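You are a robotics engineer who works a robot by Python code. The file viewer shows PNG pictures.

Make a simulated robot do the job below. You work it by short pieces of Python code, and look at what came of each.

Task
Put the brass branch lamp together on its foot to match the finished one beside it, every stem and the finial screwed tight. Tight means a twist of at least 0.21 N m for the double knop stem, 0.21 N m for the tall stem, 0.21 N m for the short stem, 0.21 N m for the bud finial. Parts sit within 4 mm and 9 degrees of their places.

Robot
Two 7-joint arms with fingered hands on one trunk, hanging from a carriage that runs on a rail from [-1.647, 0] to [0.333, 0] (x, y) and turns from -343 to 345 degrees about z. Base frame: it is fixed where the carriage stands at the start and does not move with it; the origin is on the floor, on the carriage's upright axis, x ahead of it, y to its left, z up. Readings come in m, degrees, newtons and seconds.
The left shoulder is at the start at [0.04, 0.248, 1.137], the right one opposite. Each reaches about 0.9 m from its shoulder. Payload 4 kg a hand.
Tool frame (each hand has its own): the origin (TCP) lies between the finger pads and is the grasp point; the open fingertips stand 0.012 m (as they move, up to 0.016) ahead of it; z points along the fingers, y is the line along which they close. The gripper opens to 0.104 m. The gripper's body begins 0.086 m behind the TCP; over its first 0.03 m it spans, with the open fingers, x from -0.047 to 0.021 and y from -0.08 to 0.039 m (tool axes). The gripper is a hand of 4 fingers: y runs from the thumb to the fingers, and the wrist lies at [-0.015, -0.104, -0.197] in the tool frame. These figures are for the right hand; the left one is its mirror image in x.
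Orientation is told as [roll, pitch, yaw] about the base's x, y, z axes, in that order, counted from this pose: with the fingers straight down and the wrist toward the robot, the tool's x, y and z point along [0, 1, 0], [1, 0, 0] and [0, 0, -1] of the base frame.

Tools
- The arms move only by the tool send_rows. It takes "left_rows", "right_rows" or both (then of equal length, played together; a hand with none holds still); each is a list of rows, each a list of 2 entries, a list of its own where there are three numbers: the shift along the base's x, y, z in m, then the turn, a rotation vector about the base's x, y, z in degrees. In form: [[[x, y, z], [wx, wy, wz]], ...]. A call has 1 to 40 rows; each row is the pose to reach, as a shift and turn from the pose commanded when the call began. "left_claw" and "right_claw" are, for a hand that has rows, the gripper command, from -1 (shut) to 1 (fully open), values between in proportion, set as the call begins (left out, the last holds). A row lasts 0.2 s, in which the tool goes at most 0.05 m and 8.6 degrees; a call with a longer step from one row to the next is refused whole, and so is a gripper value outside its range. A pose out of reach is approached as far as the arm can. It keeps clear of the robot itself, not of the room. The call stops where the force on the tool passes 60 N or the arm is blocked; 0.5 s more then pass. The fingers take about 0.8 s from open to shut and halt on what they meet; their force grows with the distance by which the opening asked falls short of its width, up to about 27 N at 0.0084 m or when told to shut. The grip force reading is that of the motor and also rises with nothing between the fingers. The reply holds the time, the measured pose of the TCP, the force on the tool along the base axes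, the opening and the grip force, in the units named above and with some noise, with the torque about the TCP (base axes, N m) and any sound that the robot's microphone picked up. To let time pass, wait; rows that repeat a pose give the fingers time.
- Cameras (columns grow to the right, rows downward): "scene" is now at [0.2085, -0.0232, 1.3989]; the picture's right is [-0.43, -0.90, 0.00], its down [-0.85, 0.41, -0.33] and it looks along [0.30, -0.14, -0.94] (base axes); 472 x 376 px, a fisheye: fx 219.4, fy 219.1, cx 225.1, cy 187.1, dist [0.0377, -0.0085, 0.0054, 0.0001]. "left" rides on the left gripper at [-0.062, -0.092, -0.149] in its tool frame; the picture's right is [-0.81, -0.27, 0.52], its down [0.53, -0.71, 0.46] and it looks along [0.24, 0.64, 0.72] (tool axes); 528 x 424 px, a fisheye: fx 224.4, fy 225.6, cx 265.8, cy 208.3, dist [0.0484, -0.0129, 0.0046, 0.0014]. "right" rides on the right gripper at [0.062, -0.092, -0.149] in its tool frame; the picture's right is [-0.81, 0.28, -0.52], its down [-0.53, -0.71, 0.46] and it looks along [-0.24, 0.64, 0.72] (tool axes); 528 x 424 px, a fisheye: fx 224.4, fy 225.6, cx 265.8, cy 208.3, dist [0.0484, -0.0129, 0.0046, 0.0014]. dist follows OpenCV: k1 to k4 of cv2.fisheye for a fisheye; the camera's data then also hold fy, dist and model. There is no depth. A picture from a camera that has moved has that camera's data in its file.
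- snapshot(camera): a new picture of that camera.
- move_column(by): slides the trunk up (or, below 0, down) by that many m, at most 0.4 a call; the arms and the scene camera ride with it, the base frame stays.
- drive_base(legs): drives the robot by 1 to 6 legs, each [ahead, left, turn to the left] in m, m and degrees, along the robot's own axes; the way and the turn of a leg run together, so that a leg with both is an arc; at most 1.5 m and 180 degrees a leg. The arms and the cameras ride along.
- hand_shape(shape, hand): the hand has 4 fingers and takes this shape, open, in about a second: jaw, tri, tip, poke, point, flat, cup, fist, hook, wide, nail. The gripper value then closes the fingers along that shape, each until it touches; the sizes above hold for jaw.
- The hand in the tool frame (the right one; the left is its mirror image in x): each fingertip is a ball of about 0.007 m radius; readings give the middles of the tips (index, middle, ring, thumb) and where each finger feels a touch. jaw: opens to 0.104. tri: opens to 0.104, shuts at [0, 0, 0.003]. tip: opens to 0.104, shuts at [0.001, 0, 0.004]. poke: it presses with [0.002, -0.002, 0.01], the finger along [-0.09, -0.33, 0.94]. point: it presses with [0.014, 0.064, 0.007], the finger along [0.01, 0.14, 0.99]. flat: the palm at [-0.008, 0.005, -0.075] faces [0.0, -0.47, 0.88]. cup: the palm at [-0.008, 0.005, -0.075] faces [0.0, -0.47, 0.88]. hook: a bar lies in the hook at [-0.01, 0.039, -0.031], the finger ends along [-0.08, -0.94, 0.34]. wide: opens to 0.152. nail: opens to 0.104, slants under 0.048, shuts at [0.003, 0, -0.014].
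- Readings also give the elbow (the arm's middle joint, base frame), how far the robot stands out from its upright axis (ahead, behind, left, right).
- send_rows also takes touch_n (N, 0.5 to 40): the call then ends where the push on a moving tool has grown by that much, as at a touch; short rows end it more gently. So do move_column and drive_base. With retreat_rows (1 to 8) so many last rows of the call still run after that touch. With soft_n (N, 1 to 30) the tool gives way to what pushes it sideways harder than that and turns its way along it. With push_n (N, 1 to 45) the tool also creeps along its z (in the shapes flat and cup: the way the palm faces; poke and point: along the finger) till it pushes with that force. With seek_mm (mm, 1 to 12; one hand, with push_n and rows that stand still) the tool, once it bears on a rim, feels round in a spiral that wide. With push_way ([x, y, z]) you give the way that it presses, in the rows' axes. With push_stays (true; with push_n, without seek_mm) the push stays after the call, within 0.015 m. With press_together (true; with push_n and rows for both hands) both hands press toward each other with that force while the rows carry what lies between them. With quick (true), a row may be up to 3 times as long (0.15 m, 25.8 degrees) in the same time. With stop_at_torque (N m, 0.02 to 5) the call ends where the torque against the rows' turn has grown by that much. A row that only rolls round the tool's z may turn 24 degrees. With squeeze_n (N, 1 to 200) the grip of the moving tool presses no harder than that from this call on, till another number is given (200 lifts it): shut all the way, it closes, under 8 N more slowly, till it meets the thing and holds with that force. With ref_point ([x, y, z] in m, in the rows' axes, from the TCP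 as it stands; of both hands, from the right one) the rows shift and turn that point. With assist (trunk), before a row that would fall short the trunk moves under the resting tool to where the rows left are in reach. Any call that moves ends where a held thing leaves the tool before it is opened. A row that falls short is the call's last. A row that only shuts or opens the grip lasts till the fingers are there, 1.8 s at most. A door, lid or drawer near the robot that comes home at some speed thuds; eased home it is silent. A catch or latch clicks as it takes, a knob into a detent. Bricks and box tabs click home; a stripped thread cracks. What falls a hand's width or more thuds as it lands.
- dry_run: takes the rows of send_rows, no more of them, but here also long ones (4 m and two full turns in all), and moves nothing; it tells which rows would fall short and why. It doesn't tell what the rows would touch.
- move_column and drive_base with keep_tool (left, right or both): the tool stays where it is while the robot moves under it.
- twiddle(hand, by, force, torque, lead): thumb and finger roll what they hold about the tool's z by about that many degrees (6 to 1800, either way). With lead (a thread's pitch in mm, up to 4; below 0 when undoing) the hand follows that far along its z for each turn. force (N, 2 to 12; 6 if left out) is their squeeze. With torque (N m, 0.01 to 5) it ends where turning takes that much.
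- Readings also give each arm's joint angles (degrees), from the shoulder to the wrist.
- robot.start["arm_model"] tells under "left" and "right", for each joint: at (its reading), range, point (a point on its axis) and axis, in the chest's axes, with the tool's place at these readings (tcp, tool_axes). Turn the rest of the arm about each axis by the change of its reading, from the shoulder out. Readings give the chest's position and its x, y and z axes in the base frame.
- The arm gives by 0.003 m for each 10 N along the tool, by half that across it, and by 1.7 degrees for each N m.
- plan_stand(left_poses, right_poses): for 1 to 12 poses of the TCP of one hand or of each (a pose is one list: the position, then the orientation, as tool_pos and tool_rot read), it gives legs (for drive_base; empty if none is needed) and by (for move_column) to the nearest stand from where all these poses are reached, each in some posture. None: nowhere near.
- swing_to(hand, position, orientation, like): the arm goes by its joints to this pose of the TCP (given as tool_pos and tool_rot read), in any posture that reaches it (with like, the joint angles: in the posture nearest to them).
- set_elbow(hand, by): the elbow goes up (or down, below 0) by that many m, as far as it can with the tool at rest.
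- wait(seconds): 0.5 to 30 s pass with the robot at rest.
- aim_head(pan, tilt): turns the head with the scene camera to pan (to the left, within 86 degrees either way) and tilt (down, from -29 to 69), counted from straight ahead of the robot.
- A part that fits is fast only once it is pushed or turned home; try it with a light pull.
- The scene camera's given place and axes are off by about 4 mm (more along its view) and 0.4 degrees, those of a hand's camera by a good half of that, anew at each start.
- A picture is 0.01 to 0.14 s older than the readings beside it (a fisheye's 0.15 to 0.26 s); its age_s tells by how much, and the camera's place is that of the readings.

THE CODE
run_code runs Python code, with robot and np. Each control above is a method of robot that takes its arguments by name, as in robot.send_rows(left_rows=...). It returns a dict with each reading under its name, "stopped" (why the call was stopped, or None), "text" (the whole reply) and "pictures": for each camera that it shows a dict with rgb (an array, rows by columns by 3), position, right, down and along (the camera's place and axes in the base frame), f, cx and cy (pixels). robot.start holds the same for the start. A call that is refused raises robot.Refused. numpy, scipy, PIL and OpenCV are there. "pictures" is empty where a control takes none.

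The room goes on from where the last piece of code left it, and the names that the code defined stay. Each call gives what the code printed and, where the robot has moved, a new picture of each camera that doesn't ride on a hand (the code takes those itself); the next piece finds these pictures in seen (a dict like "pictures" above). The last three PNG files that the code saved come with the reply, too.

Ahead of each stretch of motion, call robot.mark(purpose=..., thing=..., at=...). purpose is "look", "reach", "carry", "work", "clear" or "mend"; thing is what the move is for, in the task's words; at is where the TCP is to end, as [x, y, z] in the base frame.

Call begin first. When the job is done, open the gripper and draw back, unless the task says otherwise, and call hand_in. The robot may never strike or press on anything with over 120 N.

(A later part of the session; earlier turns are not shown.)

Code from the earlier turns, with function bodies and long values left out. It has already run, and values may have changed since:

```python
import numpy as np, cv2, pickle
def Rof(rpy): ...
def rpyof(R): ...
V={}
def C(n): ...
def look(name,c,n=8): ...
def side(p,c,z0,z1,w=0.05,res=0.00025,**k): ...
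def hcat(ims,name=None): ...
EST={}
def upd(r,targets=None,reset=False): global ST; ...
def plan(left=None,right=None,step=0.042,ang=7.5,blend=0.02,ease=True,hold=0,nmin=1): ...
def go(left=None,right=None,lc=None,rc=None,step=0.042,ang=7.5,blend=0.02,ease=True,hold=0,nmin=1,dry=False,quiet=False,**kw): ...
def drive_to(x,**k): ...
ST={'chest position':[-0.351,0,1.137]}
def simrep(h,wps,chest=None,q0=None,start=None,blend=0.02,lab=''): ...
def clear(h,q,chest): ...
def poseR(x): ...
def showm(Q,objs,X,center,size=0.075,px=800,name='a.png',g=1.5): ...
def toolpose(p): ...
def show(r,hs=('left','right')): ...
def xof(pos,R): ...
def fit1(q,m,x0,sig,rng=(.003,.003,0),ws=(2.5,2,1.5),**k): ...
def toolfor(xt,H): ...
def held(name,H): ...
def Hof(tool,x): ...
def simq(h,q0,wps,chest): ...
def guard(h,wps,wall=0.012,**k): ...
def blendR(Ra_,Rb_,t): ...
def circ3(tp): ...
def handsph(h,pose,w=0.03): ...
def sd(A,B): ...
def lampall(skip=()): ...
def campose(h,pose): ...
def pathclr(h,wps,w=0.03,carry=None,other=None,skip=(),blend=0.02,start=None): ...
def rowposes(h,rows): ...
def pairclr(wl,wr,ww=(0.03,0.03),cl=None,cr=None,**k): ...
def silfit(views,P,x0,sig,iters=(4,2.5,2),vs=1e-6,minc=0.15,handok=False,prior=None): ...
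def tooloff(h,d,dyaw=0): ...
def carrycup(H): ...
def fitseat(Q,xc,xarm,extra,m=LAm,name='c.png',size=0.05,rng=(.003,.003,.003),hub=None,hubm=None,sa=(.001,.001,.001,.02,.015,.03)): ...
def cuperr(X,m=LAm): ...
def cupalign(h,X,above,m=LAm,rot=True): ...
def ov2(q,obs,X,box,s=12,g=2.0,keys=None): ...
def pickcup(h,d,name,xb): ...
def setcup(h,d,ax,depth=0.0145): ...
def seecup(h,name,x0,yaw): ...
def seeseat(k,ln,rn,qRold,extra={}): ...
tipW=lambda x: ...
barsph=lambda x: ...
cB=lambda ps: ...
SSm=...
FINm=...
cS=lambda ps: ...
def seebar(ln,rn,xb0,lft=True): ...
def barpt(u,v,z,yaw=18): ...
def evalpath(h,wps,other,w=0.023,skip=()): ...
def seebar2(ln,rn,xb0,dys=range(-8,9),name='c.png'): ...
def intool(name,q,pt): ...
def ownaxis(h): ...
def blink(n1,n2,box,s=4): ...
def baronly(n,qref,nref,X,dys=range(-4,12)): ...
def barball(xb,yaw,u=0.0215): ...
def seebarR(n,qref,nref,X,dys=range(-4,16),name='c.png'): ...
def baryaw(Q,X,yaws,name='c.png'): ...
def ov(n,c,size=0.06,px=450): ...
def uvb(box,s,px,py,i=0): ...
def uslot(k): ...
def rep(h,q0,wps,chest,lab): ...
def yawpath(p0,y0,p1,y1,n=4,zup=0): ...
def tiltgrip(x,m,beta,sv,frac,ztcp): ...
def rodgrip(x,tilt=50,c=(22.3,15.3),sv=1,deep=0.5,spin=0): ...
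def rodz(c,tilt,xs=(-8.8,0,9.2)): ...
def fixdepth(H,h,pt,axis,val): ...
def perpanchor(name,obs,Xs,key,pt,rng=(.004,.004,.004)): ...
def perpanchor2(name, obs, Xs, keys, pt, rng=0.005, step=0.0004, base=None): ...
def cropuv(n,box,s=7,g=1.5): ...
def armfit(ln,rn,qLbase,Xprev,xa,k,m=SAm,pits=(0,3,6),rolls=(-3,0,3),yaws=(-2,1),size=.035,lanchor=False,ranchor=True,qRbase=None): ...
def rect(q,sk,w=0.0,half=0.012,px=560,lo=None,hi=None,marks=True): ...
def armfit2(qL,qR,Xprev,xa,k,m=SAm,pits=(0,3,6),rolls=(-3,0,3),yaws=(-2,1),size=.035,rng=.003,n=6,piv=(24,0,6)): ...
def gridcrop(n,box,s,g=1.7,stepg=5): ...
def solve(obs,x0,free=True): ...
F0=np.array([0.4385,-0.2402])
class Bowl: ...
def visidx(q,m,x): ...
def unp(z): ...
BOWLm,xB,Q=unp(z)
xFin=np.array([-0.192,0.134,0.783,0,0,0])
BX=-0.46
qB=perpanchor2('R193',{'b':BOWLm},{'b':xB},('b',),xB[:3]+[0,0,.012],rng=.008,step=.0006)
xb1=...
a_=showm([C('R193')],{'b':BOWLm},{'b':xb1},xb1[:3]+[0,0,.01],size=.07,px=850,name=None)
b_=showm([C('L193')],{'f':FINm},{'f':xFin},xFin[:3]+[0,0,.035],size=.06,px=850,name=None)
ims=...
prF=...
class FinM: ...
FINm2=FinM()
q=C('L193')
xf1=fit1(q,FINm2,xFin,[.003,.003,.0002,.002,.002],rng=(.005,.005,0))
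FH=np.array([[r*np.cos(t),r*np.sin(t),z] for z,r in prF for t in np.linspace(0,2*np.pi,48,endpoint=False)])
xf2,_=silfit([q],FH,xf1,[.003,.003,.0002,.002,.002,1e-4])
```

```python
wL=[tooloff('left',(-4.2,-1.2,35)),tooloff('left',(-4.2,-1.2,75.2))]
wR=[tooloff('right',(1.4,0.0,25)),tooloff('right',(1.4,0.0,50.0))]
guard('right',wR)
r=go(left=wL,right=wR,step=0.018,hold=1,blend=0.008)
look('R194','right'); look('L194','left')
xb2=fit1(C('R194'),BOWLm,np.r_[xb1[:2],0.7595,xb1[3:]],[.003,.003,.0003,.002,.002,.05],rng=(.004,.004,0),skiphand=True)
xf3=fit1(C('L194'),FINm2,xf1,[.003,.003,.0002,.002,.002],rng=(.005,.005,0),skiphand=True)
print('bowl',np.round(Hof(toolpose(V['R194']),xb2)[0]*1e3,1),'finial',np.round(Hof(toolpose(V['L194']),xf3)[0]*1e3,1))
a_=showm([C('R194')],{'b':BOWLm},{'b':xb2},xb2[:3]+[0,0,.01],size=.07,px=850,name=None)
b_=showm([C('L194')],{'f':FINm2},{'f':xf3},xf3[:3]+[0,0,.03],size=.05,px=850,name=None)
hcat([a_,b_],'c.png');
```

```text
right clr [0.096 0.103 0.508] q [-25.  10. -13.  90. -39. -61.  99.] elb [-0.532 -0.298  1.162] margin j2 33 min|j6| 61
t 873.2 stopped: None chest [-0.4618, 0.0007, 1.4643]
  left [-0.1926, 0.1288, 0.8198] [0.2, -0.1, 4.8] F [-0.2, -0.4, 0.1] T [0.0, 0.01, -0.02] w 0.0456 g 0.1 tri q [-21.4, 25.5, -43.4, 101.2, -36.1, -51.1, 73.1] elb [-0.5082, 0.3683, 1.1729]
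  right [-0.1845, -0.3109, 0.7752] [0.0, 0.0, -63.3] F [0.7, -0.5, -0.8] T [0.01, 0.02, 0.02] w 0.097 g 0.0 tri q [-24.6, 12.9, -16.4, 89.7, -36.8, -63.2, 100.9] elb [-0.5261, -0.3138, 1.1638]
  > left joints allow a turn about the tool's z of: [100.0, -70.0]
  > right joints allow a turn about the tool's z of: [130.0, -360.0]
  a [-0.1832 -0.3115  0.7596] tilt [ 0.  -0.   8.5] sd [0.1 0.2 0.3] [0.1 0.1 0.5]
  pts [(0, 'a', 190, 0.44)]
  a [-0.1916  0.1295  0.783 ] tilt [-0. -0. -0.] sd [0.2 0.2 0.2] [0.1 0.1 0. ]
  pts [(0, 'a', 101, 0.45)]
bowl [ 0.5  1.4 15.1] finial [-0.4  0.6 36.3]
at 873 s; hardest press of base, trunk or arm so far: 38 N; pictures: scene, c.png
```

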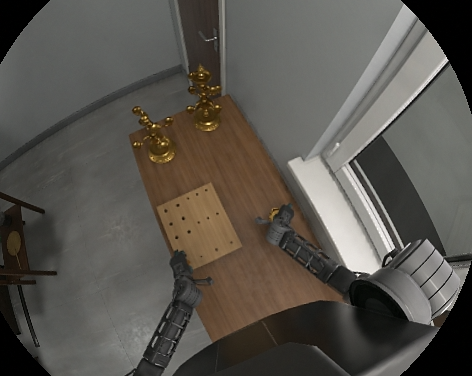

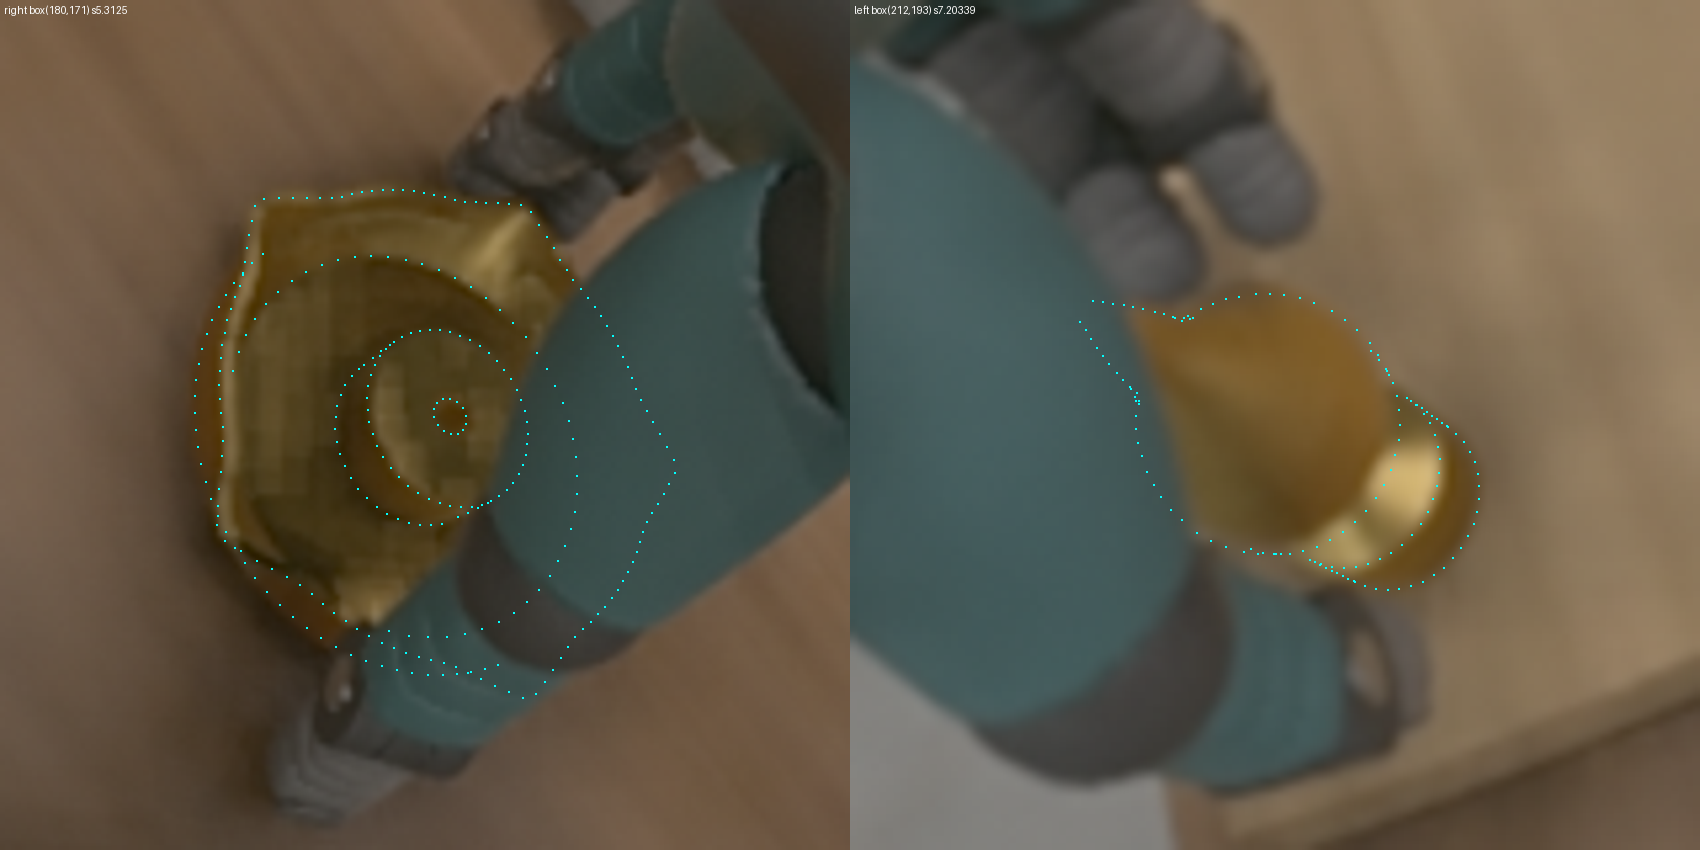

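```python
z3=[[[0,0,0],[0,0,0]]]*3
r=robot.send_rows(left_rows=z3,right_rows=z3,left_claw=-1,right_claw=-1,squeeze_n=12); upd(r); show(r)
for h in('left','right'): print(h,r[h+'_fingertips'],circ3(r[h+'_fingertips']))
look('R195','right'); look('L195','left')
xb3=fit1(C('R195'),BOWLm,xb2,[.003,.003,.0003,.01,.01,.05],rng=(.004,.004,0),skiphand=True)
xf4=fit1(C('L195'),FINm2,xf3,[.003,.003,.0002,.005,.005],rng=(.003,.003,0),skiphand=True)
HB=Hof(toolpose(V['R195']),xb3); HF=Hof(toolpose(V['L195']),xf4); print('bowl',np.round(HB[0]*1e3,1),'finial',np.round(HF[0]*1e3,1))
a_=showm([C('R195')],{'b':BOWLm},{'b':xb3},xb3[:3]+[0,0,.01],size=.07,px=850,name=None)
b_=showm([C('L195')],{'f':FINm2},{'f':xf4},xf4[:3]+[0,0,.03],size=.05,px=850,name=None)
hcat([a_,b_],'c.png');
```

```text
t 875.4 stopped: None chest [-0.4618, 0.0006, 1.4643]
  left [-0.1926, 0.1288, 0.8193] [0.2, -0.1, 4.8] F [0.6, -0.8, 0.7] T [-0.03, 0.0, -0.01] w 0.0213 g 12.4 tri q [-21.4, 25.4, -43.4, 101.1, -36.2, -51.0, 73.2] elb [-0.5082, 0.3683, 1.1729]
  right [-0.1844, -0.3112, 0.7755] [-0.1, 0.0, -63.3] F [0.4, -0.1, -0.9] T [0.01, 0.01, 0.0] w 0.0822 g 11.9 tri q [-24.6, 13.0, -16.4, 89.8, -36.7, -63.2, 100.8] elb [-0.5261, -0.3138, 1.1638]
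  > left_mean force: [0.65, -0.14, 0.01]
  > left_touch: [[-0.0068, 0.0117, 0.0036], [0.0071, 0.0129, 0.0032], -, [0.0015, -0.0151, 0.0022]]
  > right_mean force: [0.05, -0.08, 0.17]
  > right_touch: [[0.0088, 0.0466, -0.0014], [-0.0091, 0.0449, 0.0], -, [0.0002, -0.0397, -0.0007]]
  > left joints allow a turn about the tool's z of: [100.0, -70.0]
  > right joints allow a turn about the tool's z of: [130.0, -360.0]
left [[-0.009, 0.0159, 0.0045], [0.0095, 0.0176, 0.004], [0.025, -0.0059, -0.0652], [0.0, -0.0196, 0.0033]] (array([ 1.8, -0.2]), np.float64(19.4))
right [[0.0099, 0.0514, 0.0045], [-0.0093, 0.0481, 0.0041], [-0.025, -0.0052, -0.0652], [0.0003, -0.0434, 0.0033]] (array([8.2, 3.7]), np.float64(47.7))
  a [-0.1835 -0.3134  0.7595] tilt [ 0.5 -0.4  8.5] sd [0.2 0.3 0.3] [0.3 0.4 0.6]
  pts [(0, 'a', 178, 0.49)]
  a [-0.1923  0.1293  0.783 ] tilt [ 0. -0. -0.] sd [0.2 0.2 0.2] [0.3 0.3 0. ]
  pts [(0, 'a', 61, 0.25)]
bowl [-0.4  2.6 15.6] finial [-0.5 -0.1 35.8]
at 875 s; hardest press of base, trunk or arm so far: 38 N; pictures: scene, c.png
```

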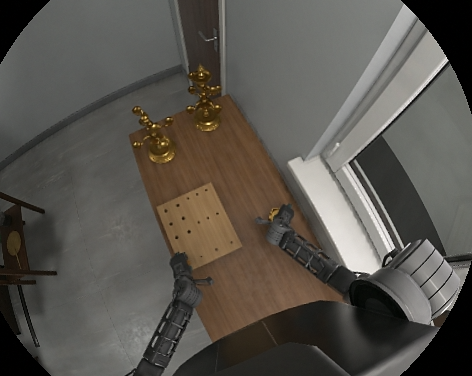

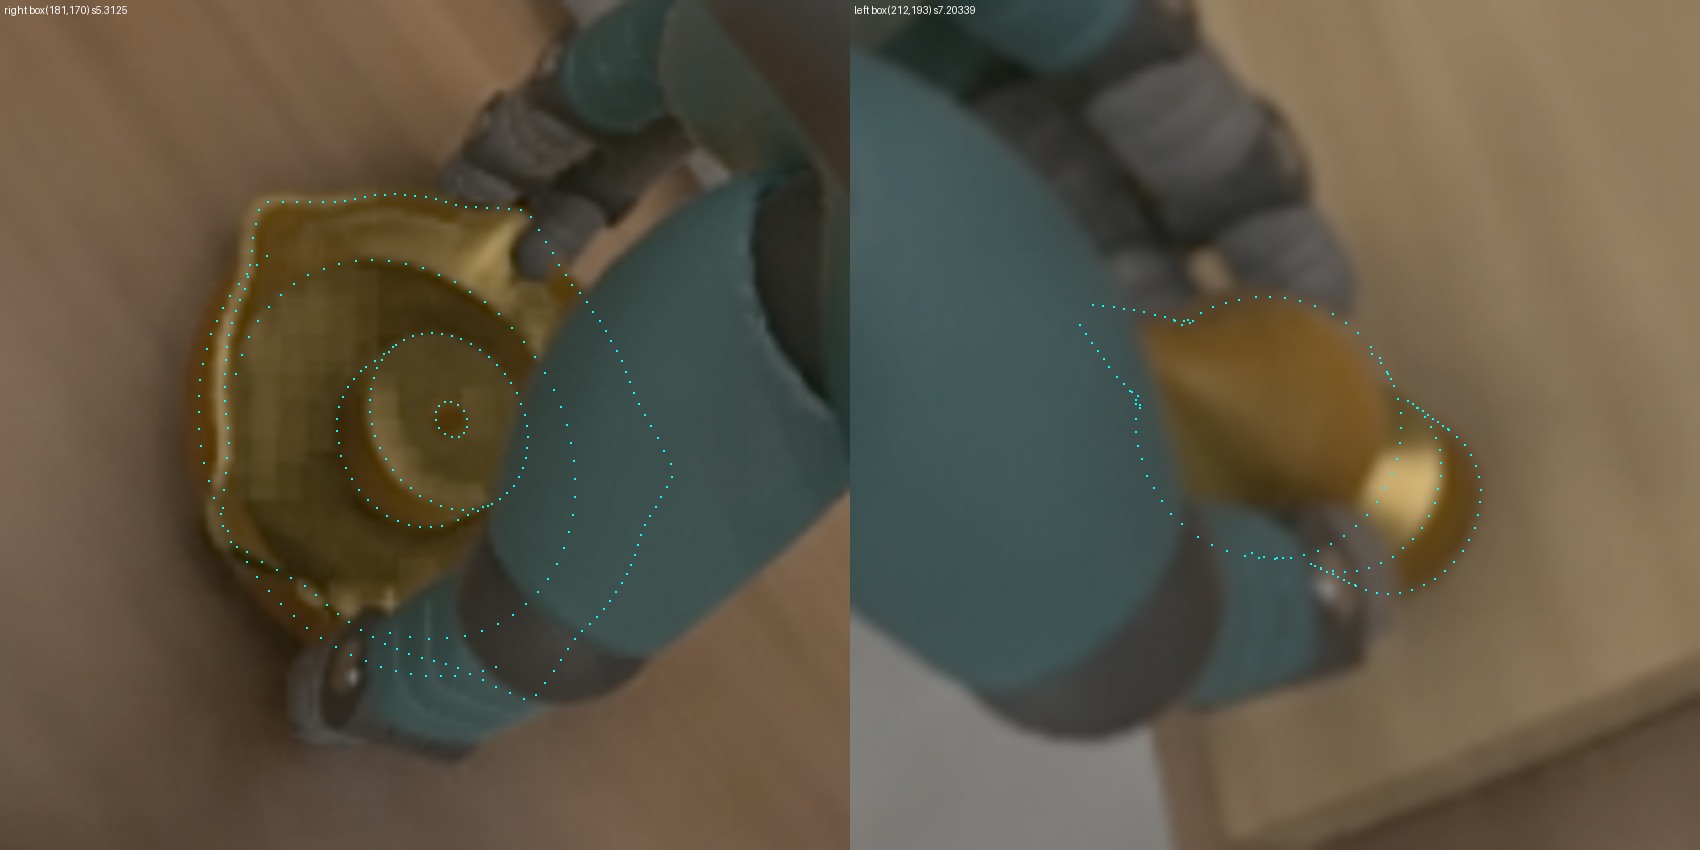

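```python
AX=np.array([0.373,0.039])
qLs=np.array([10,17,-48,112,-8,-63,-32.]); qRs=np.array([22.8,17.9,-36.6,86.2,32.2,-51.8,-11.2])
for bx in(-0.157,-0.2,-0.12):
  for cz in(1.464,1.52,1.56,1.60):
    ch=np.array([bx,0,cz]); P=np.r_[AX,1.118]
    q1,m1,_,_=simq('left',qLs,[(P,Rof([0,0,-34]))],ch); out=[]
    for ya in (56,-124):
        q,m_,a_,e=simq('left',q1,[(P,Rof([0,0,y])) for y in np.linspace(-34,ya,6)[1:]],ch); out.append('m%d %s'%(m_,np.round(q)))
    q,m_,a_,e=simq('right',qRs,[(np.r_[AX,1.112],Rof([0,0,41])),(np.r_[AX,1.078],Rof([0,0,41]))],ch)
    print(bx,cz,'L',*out,'R m%d'%m_,np.round(q),np.round(clear('right',q,ch),3))
```

```text
-0.157 1.464 L m-1 [  18.  -24.  -23.   88.  -53. -104.   67.] m7 [  43.    4.  -28.   68.   61. -108.  -87.] R m30 [ 27.   8. -42.  94.  22. -72.   4.] [0.101 0.297 0.173]
-0.157 1.52 L m-2 [ 15. -25. -20.  83. -55. -95.  71.] m14 [  42.    5.  -32.   62.   62. -101.  -92.] R m30 [ 25.   7. -42.  88.  21. -64.   2.] [0.104 0.344 0.184]
-0.157 1.56 L m-3 [ 13. -26. -17.  78. -56. -90.  74.] m19 [ 42.   5. -35.  56.  63. -96. -96.] R m29 [ 23.   7. -43.  83.  20. -59.   0.] [0.109 0.38  0.184]
-0.157 1.6 L m-3 [ 13. -27. -15.  72. -58. -84.  78.] m24 [  43.    3.  -38.   48.   63.  -91. -101.] R m28 [ 22.   5. -43.  76.  20. -52.  -2.] [0.116 0.405 0.184]
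-0.2 1.464 L m0 [  27.  -24.  -20.   78.  -49. -101.   70.] m9 [  52.    0.  -27.   52.   59. -105.  -94.] R m28 [ 33.   5. -41.  84.  25. -69.   0.] [0.114 0.314 0.179]
-0.2 1.52 L m-1 [ 24. -25. -17.  73. -51. -94.  74.] m16 [  52.   -0.  -31.   43.   60.  -98. -100.] R m27 [ 30.   5. -41.  78.  24. -61.  -2.] [0.118 0.361 0.184]
-0.2 1.56 L m-1 [ 23. -25. -15.  67. -52. -89.  77.] m20 [  53.   -2.  -33.   34.   60.  -93. -106.] R m26 [ 29.   4. -42.  72.  24. -56.  -4.] [0.124 0.396 0.184]
-0.2 1.6 L m-2 [ 23. -25. -13.  61. -54. -83.  81.] m7 [  60.   -8.  -33.   10.   61.  -85. -117.] R m25 [ 29.   2. -42.  65.  24. -49.  -6.] [0.133 0.405 0.184]
-0.12 1.464 L m-1 [  12.  -25.  -26.   95.  -56. -105.   66.] m6 [  37.    6.  -29.   79.   62. -109.  -82.] R m32 [ 23.  10. -43. 102.  20. -74.   6.] [0.091 0.285 0.165]
-0.12 1.52 L m-3 [  7. -26. -23.  90. -58. -96.  70.] m13 [  36.    8.  -33.   74.   63. -102.  -87.] R m32 [ 20.   9. -43.  96.  18. -66.   4.] [0.093 0.333 0.179]
-0.12 1.56 L m-3 [  6. -27. -20.  86. -59. -90.  73.] m18 [ 36.   9. -36.  69.  64. -96. -91.] R m31 [ 18.   9. -44.  90.  17. -60.   3.] [0.097 0.369 0.184]
-0.12 1.6 L m-4 [  5. -28. -17.  80. -61. -84.  76.] m23 [ 36.   8. -39.  62.  65. -91. -95.] R m30 [ 17.   8. -44.  84.  16. -54.   1.] [0.103 0.404 0.184]
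at 875 s; hardest press of base, trunk or arm so far: 38 N; pictures: none, as the robot has not moved
```

```python
robot.mark(purpose='carry',thing='bowl and bud finial to the lamp',at=[0.373,0.039,1.112])
r=robot.move_column(by=0.07); upd(r,reset=True); show(r)
for h in('left','right'): print(h,r[h+'_fingertips'],circ3(r[h+'_fingertips']))
look('R196','right'); look('L196','left')
xb4=fit1(C('R196'),BOWLm,held('R196',HB),[.003,.003,.002,.03,.03,.05],rng=(.003,.003,.003),skiphand=True)
xf5=fit1(C('L196'),FINm2,held('L196',HF),[.002,.002,.0005,.02,.02],rng=(.002,.002,0),skiphand=True)
HB2=Hof(toolpose(V['R196']),xb4); HF2=Hof(toolpose(V['L196']),xf5); print('bowl',np.round(HB2[0]*1e3,1),'finial',np.round(HF2[0]*1e3,1))
a_=showm([C('R196')],{'b':BOWLm},{'b':xb4},xb4[:3]+[0,0,.01],size=.07,px=850,name=None)
b_=showm([C('L196')],{'f':FINm2},{'f':xf5},xf5[:3]+[0,0,.01],size=.07,px=850,name=None)
hcat([a_,b_],'c.png');
```

```text
t 876.8 stopped: None chest [-0.462, -0.0002, 1.5338]
  left [-0.1933, 0.1303, 0.8886] [0.2, -0.1, 4.8] F [-0.4, -0.1, -1.9] T [0.02, -0.02, 0.02] w 0.0213 g 12.2 tri q [-21.2, 25.8, -43.7, 101.1, -36.0, -51.2, 73.5] elb [-0.5092, 0.3682, 1.2478]
  right [-0.1843, -0.3097, 0.8458] [0.0, 0.0, -63.3] F [1.3, -0.3, -2.4] T [-0.01, -0.01, -0.04] w 0.0823 g 12.3 tri q [-24.6, 13.1, -16.5, 89.8, -36.6, -63.3, 100.9] elb [-0.5271, -0.3133, 1.2312]
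  > left_touch: [[-0.0062, 0.0121, 0.0026], [0.0077, 0.0133, 0.0035], -, [0.0009, -0.0146, 0.0018]]
  > right_touch: [[0.0088, 0.046, -0.0007], [-0.0091, 0.0454, 0.0004], -, [0.0002, -0.0405, -0.0003]]
left [[-0.009, 0.0159, 0.0045], [0.0095, 0.0176, 0.004], [0.0257, -0.0048, -0.0663], [0.0, -0.0196, 0.0033]] (array([ 1.8, -0.2]), np.float64(19.4))
right [[0.0099, 0.0514, 0.0045], [-0.0093, 0.0481, 0.0041], [-0.0265, -0.0041, -0.0661], [0.0003, -0.0434, 0.0033]] (array([8.2, 3.7]), np.float64(47.7))
  a [-0.1833 -0.3153  0.8276] tilt [-0.5 -0.7  8. ] sd [0.2 0.6 0.8] [0.5 0.6 0.6]
  pts [(0, 'a', 185, 0.37)]
  a [-0.194   0.1304  0.8537] tilt [-1.6  1.1  0.1] sd [0.4 0.3 0.5] [0.7 0.7 0. ]
  pts [(0, 'a', 62, 0.32)]
bowl [-1.3  4.5 18.5] finial [-0.1 -0.1 35.8]
at 877 s; hardest press of base, trunk or arm so far: 38 N; pictures: scene, c.png
```

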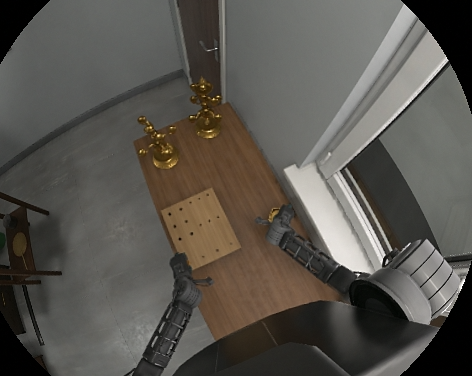

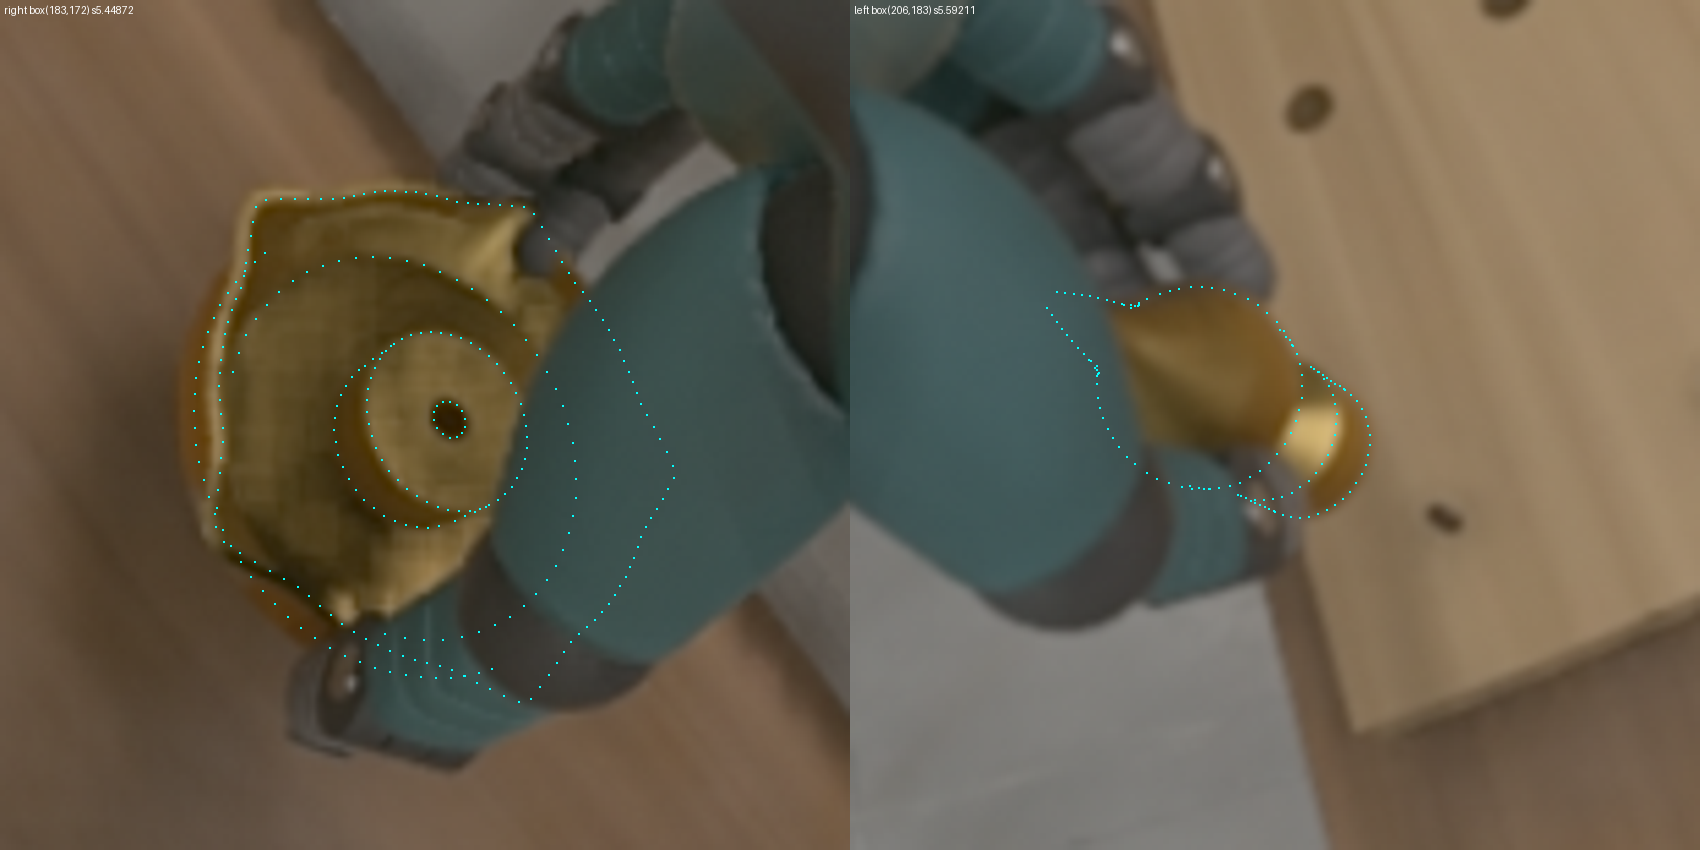

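```python
HB=(np.array([-0.0003,0.0028,0.0153]),HB[1]); HF=(np.array([0.0006,-0.0002,0.0362]),HF[1])
def bowlsph(x):
    R=poseR(x); return np.array([[*(x[:3]+R@[0,0,0.009]),0.012]]+[[*(x[:3]+R@[r_*np.cos(t),r_*np.sin(t),0.009]),0.01] for r_ in(0.02,0.037) for t in np.arange(0,6.28,.4)])
def finsph(x):
    R=poseR(x); return np.array([[*(x[:3]+R@[0,0,z]),r_] for z,r_ in((0.006,.013),(.02,.008),(.0335,.015),(.05,.007),(.062,.005),(.069,.003))])
cB=lambda ps: bowlsph(xof(ps[0]+ps[1]@HB[0],ps[1]@HB[1])); cF=lambda ps: finsph(xof(ps[0]+ps[1]@HF[0],ps[1]@HF[1]))
PIN=np.array([0.3732,0.0388,1.0868])
def bowlto(z,corner=41,xy=PIN[:2],H=None):
    H=H or HB; best_=None
    for n in range(5):
        t=toolfor(np.array([xy[0],xy[1],z,0,0,np.radians(corner+72*n)]),H); e=abs((rpyof(t[1])[2]-41+180)%360-180)
        if best_ is None or e<best_[0]: best_=(e,t)
    return best_[1]
tB=bowlto(PIN[2]+0.009); tBe=bowlto(1.0618); print(np.round(tB[0],4),np.round(rpyof(tB[1]),1))
SR=np.vstack([handsph('right',tB,0.1),handsph('right',tBe,0.1),cB(tB),cB(tBe),handsph('right',(tB[0]+[0,0,.04],tB[1]),0.1)])
obst=np.vstack([lampall(),SR]); ch1=np.array([-0.157,0,1.534])
g=np.random.default_rng(4); res=[]; tg_=PIN+[0,0,0.004]
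for i in range(150000):
    R=Rof(g.uniform([-30,-70,-100],[75,20,20])); az=np.radians(g.uniform(95,150)); el=np.radians(g.uniform(8,20)); D=g.uniform(0.11,0.17)
    c_=tg_+D*np.array([np.cos(az)*np.cos(el),np.sin(az)*np.cos(el),-np.sin(el)]); a_=R@np.array([0.24,0.64,0.72]); an=np.degrees(np.arccos((tg_-c_)@a_/D))
    if an>38: continue
    ps=(c_-R@np.array([-0.062,-0.092,-0.149]),R); S=np.vstack([handsph('left',ps,0.022),cF(ps)]); cl=sd(S,obst)
    if cl<0.022: continue
    tilt=np.degrees(np.arccos(-R[2,2]))
    res.append((D+tilt*0.001,D,an,np.degrees(az),np.degrees(el),cl,tilt,ps))
res.sort(key=lambda t:t[0]); print(len(res))
for t in res[:16]:
    print(np.round(t[1:7],3),np.round(t[7][0],3),np.round(rpyof(t[7][1])),end=' '); rep('left',qLs,[t[7]],ch1,'')
```

```text
[0.3707 0.0373 1.1111] [-0.7 -0.4 41.4]
202
[  0.111  37.539 145.151  11.856   0.022  56.218] [0.467 0.114 1.041] [-26. -52.   7.]  left m29 j6min 0 err 0.000 [  7.   6. -20.  65.  16.  22.   9.] [-0.05  0.27  1.22] ymin 0.27 [0.582 0.195 0.311]
[  0.129  37.329 146.533   8.894   0.026  51.179] [0.447 0.125 1.03 ] [-21. -48.   4.]  left m29 j6min 0 err 0.000 [  2.   6. -17.  71.  13.  15.   8.] [-0.08  0.27  1.21] ymin 0.27 [0.588 0.203 0.326]
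[  0.125  37.759 129.776  10.798   0.022  61.131] [0.478 0.104 1.062] [-21. -59. -10.]  left m31 j6min 0 err 0.000 [ 21.  21. -48.  58.  33.  35.  12.] [0.01 0.34 1.25] ymin 0.32 [0.618 0.198 0.334]
[  0.122  36.815 149.339  11.857   0.026  66.62 ] [0.453 0.132 1.08 ] [-21. -65.   9.]  left m23 j6min 0 err 0.000 [  2.   1. -11.  69.   6.  33.   5.] [-0.08  0.25  1.21] ymin 0.25 [0.572 0.192 0.316]
[  0.124  37.204 138.599  13.1     0.022  65.373] [0.468 0.117 1.071] [-24. -63.   0.]  left m31 j6min 0 err 0.000 [ 11.  13. -30.  62.  21.  35.   8.] [-0.03  0.31  1.23] ymin 0.31 [0.601 0.188 0.325]
[  0.131  35.763 143.393  13.298   0.026  61.864] [0.457 0.121 1.055] [-25. -59.   4.]  left m31 j6min 0 err 0.000 [  7.  11. -24.  65.  18.  31.   9.] [-0.05  0.29  1.22] ymin 0.29 [0.595 0.186 0.326]
[  0.131  37.704 146.378  19.262   0.031  64.06 ] [0.454 0.134 1.055] [-18. -63.   4.]  left m25 j6min 0 err 0.000 [  4.   3. -14.  64.   7.  34.   5.] [-0.07  0.26  1.21] ymin 0.26 [0.58  0.177 0.319]
[  0.128  37.76  138.591  13.277   0.025  67.802] [0.465 0.122 1.08 ] [-21. -66.  -1.]  left m31 j6min 0 err 0.000 [ 10.  12. -27.  63.  18.  38.   7.] [-0.04  0.3   1.22] ymin 0.3 [0.603 0.188 0.328]
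[  0.158  36.9   149.908   8.24    0.026  38.548] [0.413 0.147 1.015] [  8. -38. -18.]  left m27 j6min 2 err 0.000 [ -5.   4. -12.  84.  -7.  -3.   4.] [-0.12  0.26  1.21] ymin 0.26 [0.585 0.237 0.338]
[  0.132  37.394 146.727   8.335   0.029  65.49 ] [0.448 0.133 1.08 ] [-25. -63.   9.]  left m28 j6min 0 err 0.000 [  1.   5. -16.  71.  11.  31.   7.] [-0.08  0.27  1.21] ymin 0.27 [0.585 0.196 0.328]
[  0.142  37.336 132.799  13.493   0.024  56.119] [0.463 0.118 1.041] [-14. -55. -14.]  left m31 j6min 0 err 0.000 [ 16.  21. -42.  62.  29.  29.   8.] [-0.01  0.35  1.24] ymin 0.32 [0.624 0.197 0.345]
[  0.131  37.595 133.917   9.371   0.023  66.685] [0.468 0.116 1.087] [-17. -66. -10.]  left m31 j6min 0 err 0.000 [ 14.  19. -36.  63.  25.  37.   8.] [-0.02  0.33  1.24] ymin 0.32 [0.616 0.2   0.338]
[  0.153  36.175 149.06   10.861   0.026  45.469] [0.42  0.123 1.001] [-22. -41.   1.]  left m31 j6min 0 err 0.000 [  0.  10. -21.  73.  17.  10.  10.] [-0.09  0.29  1.21] ymin 0.29 [0.587 0.197 0.34 ]
[  0.133  35.021 149.216  16.385   0.026  66.716] [0.447 0.129 1.064] [-27. -64.  12.]  left m26 j6min 0 err 0.000 [  3.   3. -15.  65.  10.  36.   7.] [-0.07  0.26  1.21] ymin 0.26 [0.576 0.176 0.318]
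[  0.14   37.554 142.892  14.142   0.029  60.338] [0.45  0.138 1.059] [ -7. -60.  -8.]  left m30 j6min 0 err 0.000 [  2.   7. -17.  70.   8.  27.   4.] [-0.07  0.28  1.21] ymin 0.28 [0.596 0.195 0.337]
[  0.138  37.126 114.519   8.31    0.023  62.645] [0.485 0.085 1.074] [-17. -61. -29.]  left m31 j6min 0 err 0.000 [ 43.  24. -86.  45.  48.  52.  23.] [0.09 0.35 1.31] ymin 0.32 [0.643 0.209 0.349]
at 877 s; hardest press of base, trunk or arm so far: 38 N; pictures: none, as the robot has not moved
```

```python
g=np.random.default_rng(5); res=[]
for i in range(150000):
    R=Rof(g.uniform([-30,-45,-110],[60,30,10])); az=np.radians(g.uniform(95,150)); el=np.radians(g.uniform(-7,4)); D=g.uniform(0.11,0.18)
    c_=tg_+D*np.array([np.cos(az)*np.cos(el),np.sin(az)*np.cos(el),-np.sin(el)]); a_=R@np.array([0.24,0.64,0.72]); an=np.degrees(np.arccos((tg_-c_)@a_/D))
    if an>40: continue
    ps=(c_-R@np.array([-0.062,-0.092,-0.149]),R); S=np.vstack([handsph('left',ps,0.022),cF(ps)]); cl=sd(S,obst)
    if cl<0.022: continue
    tilt=np.degrees(np.arccos(-R[2,2]))
    res.append((D+tilt*0.002,D,an,np.degrees(az),np.degrees(el),cl,tilt,ps))
res.sort(key=lambda t:t[0]); print(len(res)); k=0
for t in res[:120]:
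    q,m_,a_,e=simq('left',qLs,[t[7]],ch1)
    if a_<14 or m_<10: continue
    print(np.round(t[1:7],3),np.round(t[7][0],3),np.round(rpyof(t[7][1])),'m%d j6 %d'%(m_,a_),np.round(q)); k+=1
    if k>14: break
```

```text
459
[  0.136  39.847 145.635  -6.454   0.028  22.127] [0.4   0.126 0.983] [-13. -18.  -7.] m31 j6 25 [  1.   8. -16.  83.  17. -26.   4.]
[  0.122  37.432 149.841  -6.11    0.025  30.932] [0.42  0.121 0.999] [-18. -26.   3.] m24 j6 15 [ -1.   2. -11.  81.   7. -15.  11.]
[  0.142  39.664 141.287  -5.758   0.024  23.01 ] [0.417 0.14  1.002] [ -2. -23. -17.] m31 j6 22 [  3.  12. -19.  84.  15. -23.  -1.]
[  0.156  38.195 144.939  -6.958   0.03   17.151] [0.387 0.136 0.988] [ -5. -16. -17.] m31 j6 29 [  1.  13. -19.  87.  19. -30.  -2.]
[  0.162  39.256 135.827  -6.3     0.025  14.38 ] [0.399 0.141 0.988] [  1. -14. -31.] m31 j6 31 [  8.  20. -26.  83.  34. -32. -17.]
[  0.164  39.932 138.191  -4.001   0.026  14.972] [0.396 0.145 0.987] [  6. -14. -34.] m31 j6 31 [  7.  20. -27.  84.  27. -32. -16.]
[  0.16   38.599 143.347  -3.983   0.03   18.137] [0.392 0.139 0.989] [ -0. -18. -22.] m31 j6 27 [  2.  16. -22.  86.  21. -27.  -5.]
[  0.135  39.409 143.733  -5.929   0.024  31.566] [0.432 0.146 1.028] [  2. -32. -14.] m29 j6 15 [ -0.   7. -14.  86.   1. -15.   4.]
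[  0.162  34.614 145.628  -6.136   0.026  20.356] [0.386 0.129 0.993] [ -6. -20. -19.] m31 j6 25 [  1.  16. -21.  87.  24. -26.  -4.]
[  0.157  37.227 140.72   -6.952   0.029  23.145] [0.401 0.136 0.997] [ -9. -21. -16.] m31 j6 22 [  2.  16. -21.  85.  27. -23.  -3.]
[  0.156  38.697 141.409  -3.427   0.024  23.35 ] [0.386 0.12  0.974] [-16. -17. -15.] m31 j6 23 [  4.  17. -23.  80.  39. -24.  -8.]
[  0.157  39.321 148.012  -5.122   0.035  23.681] [0.387 0.14  0.991] [-11. -21.  -6.] m31 j6 22 [ -4.   8. -14.  88.  11. -23.   7.]
[  0.171  39.663 129.115  -5.393   0.024  17.402] [0.415 0.151 0.998] [  9. -15. -41.] m31 j6 28 [ 12.  25. -32.  81.  42. -29. -28.]
[  0.178  38.994 139.706  -3.795   0.027  13.946] [0.381 0.148 0.985] [  7. -12. -36.] m31 j6 33 [  6.  22. -27.  87.  29. -33. -17.]
[  0.154  39.647 140.775   3.021   0.023  26.347] [0.418 0.139 0.994] [  5. -26. -26.] m31 j6 15 [  5.  17. -25.  81.  19. -16.  -6.]
at 877 s; hardest press of base, trunk or arm so far: 38 N; pictures: none, as the robot has not moved
```

```python
chest=np.array(ST['chest position'])
print([np.round(clear('right',np.array(ST['right_joint angles']),np.array([bx,0,chest[2]])),3) for bx in np.linspace(chest[0],-0.157,4)])
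S=np.vstack([handsph('right',EST['right'],0.082),cB(EST['right'])]); hi=S[S[:,2]+S[:,3]>0.93]; print('hand ymin all %.3f, at sill height %.3f'%((S[:,1]-S[:,3]).min(),(hi[:,1]-hi[:,3]).min()))
r=drive_to(-0.157)
vL4=(np.array([0.40,0.14,0.997]),Rof([-5,-21,-17])); c_,a_=campose('left',vL4); d=tg_-c_; print(np.round(c_,3),np.degrees(np.arccos(d@a_/np.linalg.norm(d))),sd(np.vstack([handsph('left',vL4,0.022),cF(vL4)]),obst))
wL=[(np.array([0.22,0.17,1.0]),blendR(EST['left'][1],vL4[1],0.5)),(vL4[0]+[-0.05,0.025,0.02],vL4[1]),vL4]
wR=[(np.array([0.19,-0.2,0.98]),blendR(EST['right'][1],tB[1],0.35)),(np.array([0.29,-0.07,1.115]),blendR(EST['right'][1],tB[1],0.8)),(tB[0]+[-0.025,-0.03,0.014],tB[1]),tB]
guard('right',wR); simrep('left',wL)
pathclr('left',wL,w=0.022,carry=cF); pathclr('right',wR,w=0.082,carry=cB); pairclr(wL,wR,ww=(0.022,0.082),cl=cF,cr=cB,step=0.035,ang=6.5)
go(left=wL,right=wR,step=0.035,ang=6.5,dry=True);
```

```text
[array([0.117, 0.173, 0.516]), array([0.117, 0.173, 0.416]), array([0.117, 0.173, 0.318]), array([0.111, 0.173, 0.222])]
hand ymin all -0.378, at sill height -0.359
t 879.3 stopped: None chest [-0.1571, -0.0002, 1.5335]
  left [0.1105, 0.1302, 0.8895] [0.3, -0.2, 5.0] F [-0.7, -1.4, -1.8] T [-0.01, 0.03, -0.02] w 0.0215 g 12.1 tri q [-21.2, 25.8, -43.7, 101.2, -36.0, -51.2, 73.5] elb [-0.2056, 0.3687, 1.2451]
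  right [0.123, -0.3089, 0.8457] [-0.1, 0.0, -63.1] F [-0.2, 0.2, -2.2] T [0.02, 0.01, 0.02] w 0.0824 g 12.0 tri q [-24.6, 13.1, -16.5, 89.8, -36.6, -63.4, 100.9] elb [-0.2206, -0.3123, 1.2294]
  > left_touch: [[-0.0069, 0.0121, 0.0031], [0.0077, 0.0133, 0.0032], -, [0.001, -0.015, 0.0027]]
  > right_touch: [[0.0091, 0.0454, -0.0006], [-0.0095, 0.0441, 0.0004], -, [0.0008, -0.04, 0.0001]]
[0.251 0.135 1.108] 38.157630081937896 0.029986815851119376
right clr [0.006 0.173 0.206] q [ 28.  11. -46.  91.  23. -66.   6.] elb [ 0.052 -0.288  1.257] margin j4 25 min|j6| 63
Traceback (most recent call last):
  File "code449", line 8, in <module>
    guard('right',wR); simrep('left',wL)
    ~~~~~^^^^^^^^^^^^
  File "code158", line 5, in guard
    assert cl[0]>wall and cl[1]>0.0 and cl[2]>0.01, 'too close'
           ^^^^^^^^^^^^^^^^^^^^^^^^^^^^^^^^^^^^^^^
AssertionError: too close
at 879 s; hardest press of base, trunk or arm so far: 38 N; pictures: scene
```

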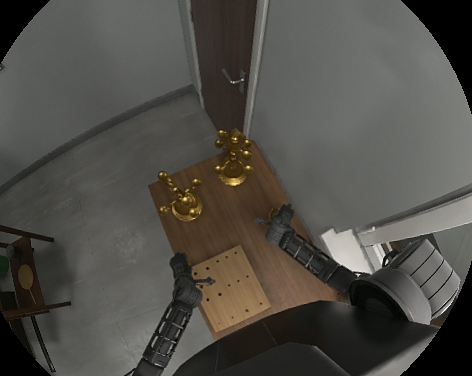

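```python
R0_=EST['right'][1]
cands={}
for nm,(p1,f1,p2,f2) in {'a':([0.2,-0.15,0.95],0.15,[0.29,-0.05,1.115],0.7),'b':([0.22,-0.13,0.95],0.3,[0.3,-0.05,1.115],0.8),'c':([0.2,-0.12,0.93],0.1,[0.27,-0.02,1.115],0.55),'d':([0.24,-0.16,0.93],0.45,[0.31,-0.06,1.115],0.9),'e':([0.19,-0.1,0.92],0.35,[0.26,-0.02,1.11],0.85)}.items():
    w=[(np.array(p1),blendR(R0_,tB[1],f1)),(np.array(p2),blendR(R0_,tB[1],f2)),(tB[0]+[-0.025,-0.02,0.014],tB[1]),tB]; cands[nm]=w
    simrep('right',w,lab=nm); pathclr('right',w,w=0.082,carry=cB)
```

```text
a right clr wall/table/lamp [0.066 0.173 0.204] end elbow [ 0.04  -0.273  1.249] q [ 25.   8. -42.  91.  21. -67.   2.] margin j2 28
right hand-lamp/fin/zmin[/load-lamp/zmin][/other] [0.025 0.093 0.835 0.006 0.827] at [0.89 0.23 0.   1.   0.  ]
b right clr wall/table/lamp [0.039 0.173 0.202] end elbow [ 0.046 -0.281  1.253] q [ 26.   9. -44.  91.  22. -66.   4.] margin j4 30
right hand-lamp/fin/zmin[/load-lamp/zmin][/other] [0.025 0.084 0.835 0.006 0.827] at [0.9  0.24 0.   0.99 0.  ]
c right clr wall/table/lamp [0.091 0.173 0.206] end elbow [ 0.032 -0.262  1.244] q [ 23.   6. -39.  91.  19. -68.  -0.] margin j2 22
right hand-lamp/fin/zmin[/load-lamp/zmin][/other] [0.025 0.103 0.835 0.006 0.827] at [0.87 0.21 0.   0.99 0.  ]
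d right clr wall/table/lamp [-0.006  0.173  0.168] end elbow [ 0.059 -0.296  1.263] q [ 29.  12. -49.  91.  25. -65.   8.] margin j4 31
right hand-lamp/fin/zmin[/load-lamp/zmin][/other] [0.025 0.057 0.835 0.006 0.827] at [0.91 0.34 0.   0.99 0.  ]
e right clr wall/table/lamp [0.04  0.173 0.207] end elbow [ 0.046 -0.281  1.253] q [ 26.  10. -44.  91.  22. -66.   4.] margin j4 27
right hand-lamp/fin/zmin[/load-lamp/zmin][/other] [0.023 0.11  0.835 0.006 0.827] at [0.68 0.21 0.   1.   0.  ]
at 879 s; hardest press of base, trunk or arm so far: 38 N; pictures: none, as the robot has not moved
```

```python
wR=cands['c']; guard('right',wR,wall=0.05); simrep('left',wL); pathclr('left',wL,w=0.022,carry=cF)
pairclr(wL,wR,ww=(0.022,0.082),cl=cF,cr=cB,step=0.035,ang=6.5)
d=go(left=wL,right=wR,step=0.035,ang=6.5,dry=True)
rows,_=plan(wL,wR,step=0.035,ang=6.5); mn=min(sd(np.vstack([handsph('left',a,0.022),cF(a)]),np.vstack([handsph('right',b,0.082),cB(b)])) for a,b in zip(rowposes('left',rows),rowposes('right',rows)))
assert 'every row is in reach' in d['text'] and mn>0.02
r=go(left=wL,right=wR,step=0.035,ang=6.5,hold=2)
look('L197','left'); look('R197','right')
hcat([ov('L197',PIN+[0,0,-0.01],0.075,900),ov('R197',PIN+[0,0,-0.01],0.11,900)],'b.png');
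```

```text
right clr [0.091 0.173 0.206] q [ 23.   6. -39.  91.  19. -68.  -0.] elb [ 0.032 -0.262  1.244] margin j2 22 min|j6| 63
 left clr wall/table/lamp [0.476 0.216 0.348] end elbow [-0.022  0.408  1.266] q [ 16.  34. -49.  86.  -6. -21.  53.] margin j4 29
left hand-lamp/fin/zmin[/load-lamp/zmin][/other] [0.034 0.253 0.879 0.043 0.846] at [0.99 0.99 0.   0.91 0.  ]
23 rows; hand-hand [211 191 172 153 134 116 102  98  91  88  89  93 103 115 122 117 112 107  99  90  80  56  46]
23 rows: every row is in reach
left fingertips at the last pose, as now bent (base frame): [[0.414, 0.126, 1.0], [0.42, 0.143, 0.999], [0.385, 0.178, 1.055], [0.384, 0.145, 0.987]]
right fingertips at the last pose, as now bent (base frame): [[0.403, 0.076, 1.107], [0.412, 0.061, 1.108], [0.384, 0.014, 1.178], [0.336, 0.007, 1.108]]
t 884.4 stopped: None chest [-0.1568, -0.0002, 1.5333]
  left [0.4011, 0.14, 0.9971] [-4.8, -21.0, -17.0] F [-0.3, 0.0, -2.1] T [-0.02, 0.02, -0.03] w 0.0197 g 12.4 tri q [14.9, 33.2, -48.1, 86.0, -5.0, -21.2, 51.2] elb [-0.0213, 0.4073, 1.2625]
  right [0.37, 0.0372, 1.1121] [-0.8, -0.2, 41.4] F [0.6, 0.0, -2.3] T [0.02, 0.03, -0.01] w 0.0824 g 11.8 tri q [31.1, 14.0, -51.2, 91.7, 25.7, -64.2, 10.3] elb [0.069, -0.3055, 1.268]
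  > left_mean force: [0.29, 0.14, -2.21]
  > left_touch: [[-0.0067, 0.0113, 0.0024], [0.0073, 0.0118, 0.0033], -, [0.001, -0.0167, 0.0023]]
  > right_mean force: [0.06, 0.43, -2.21]
  > right_touch: [[0.0075, 0.0459, 0.0001], [-0.0095, 0.0443, -0.0005], -, [0.0006, -0.0399, -0.0001]]
  > left joints allow a turn about the tool's z of: [190.0, -80.0]
  > right joints allow a turn about the tool's z of: [80.0, -110.0]
at 884 s; hardest press of base, trunk or arm so far: 38 N; pictures: scene, b.png
```

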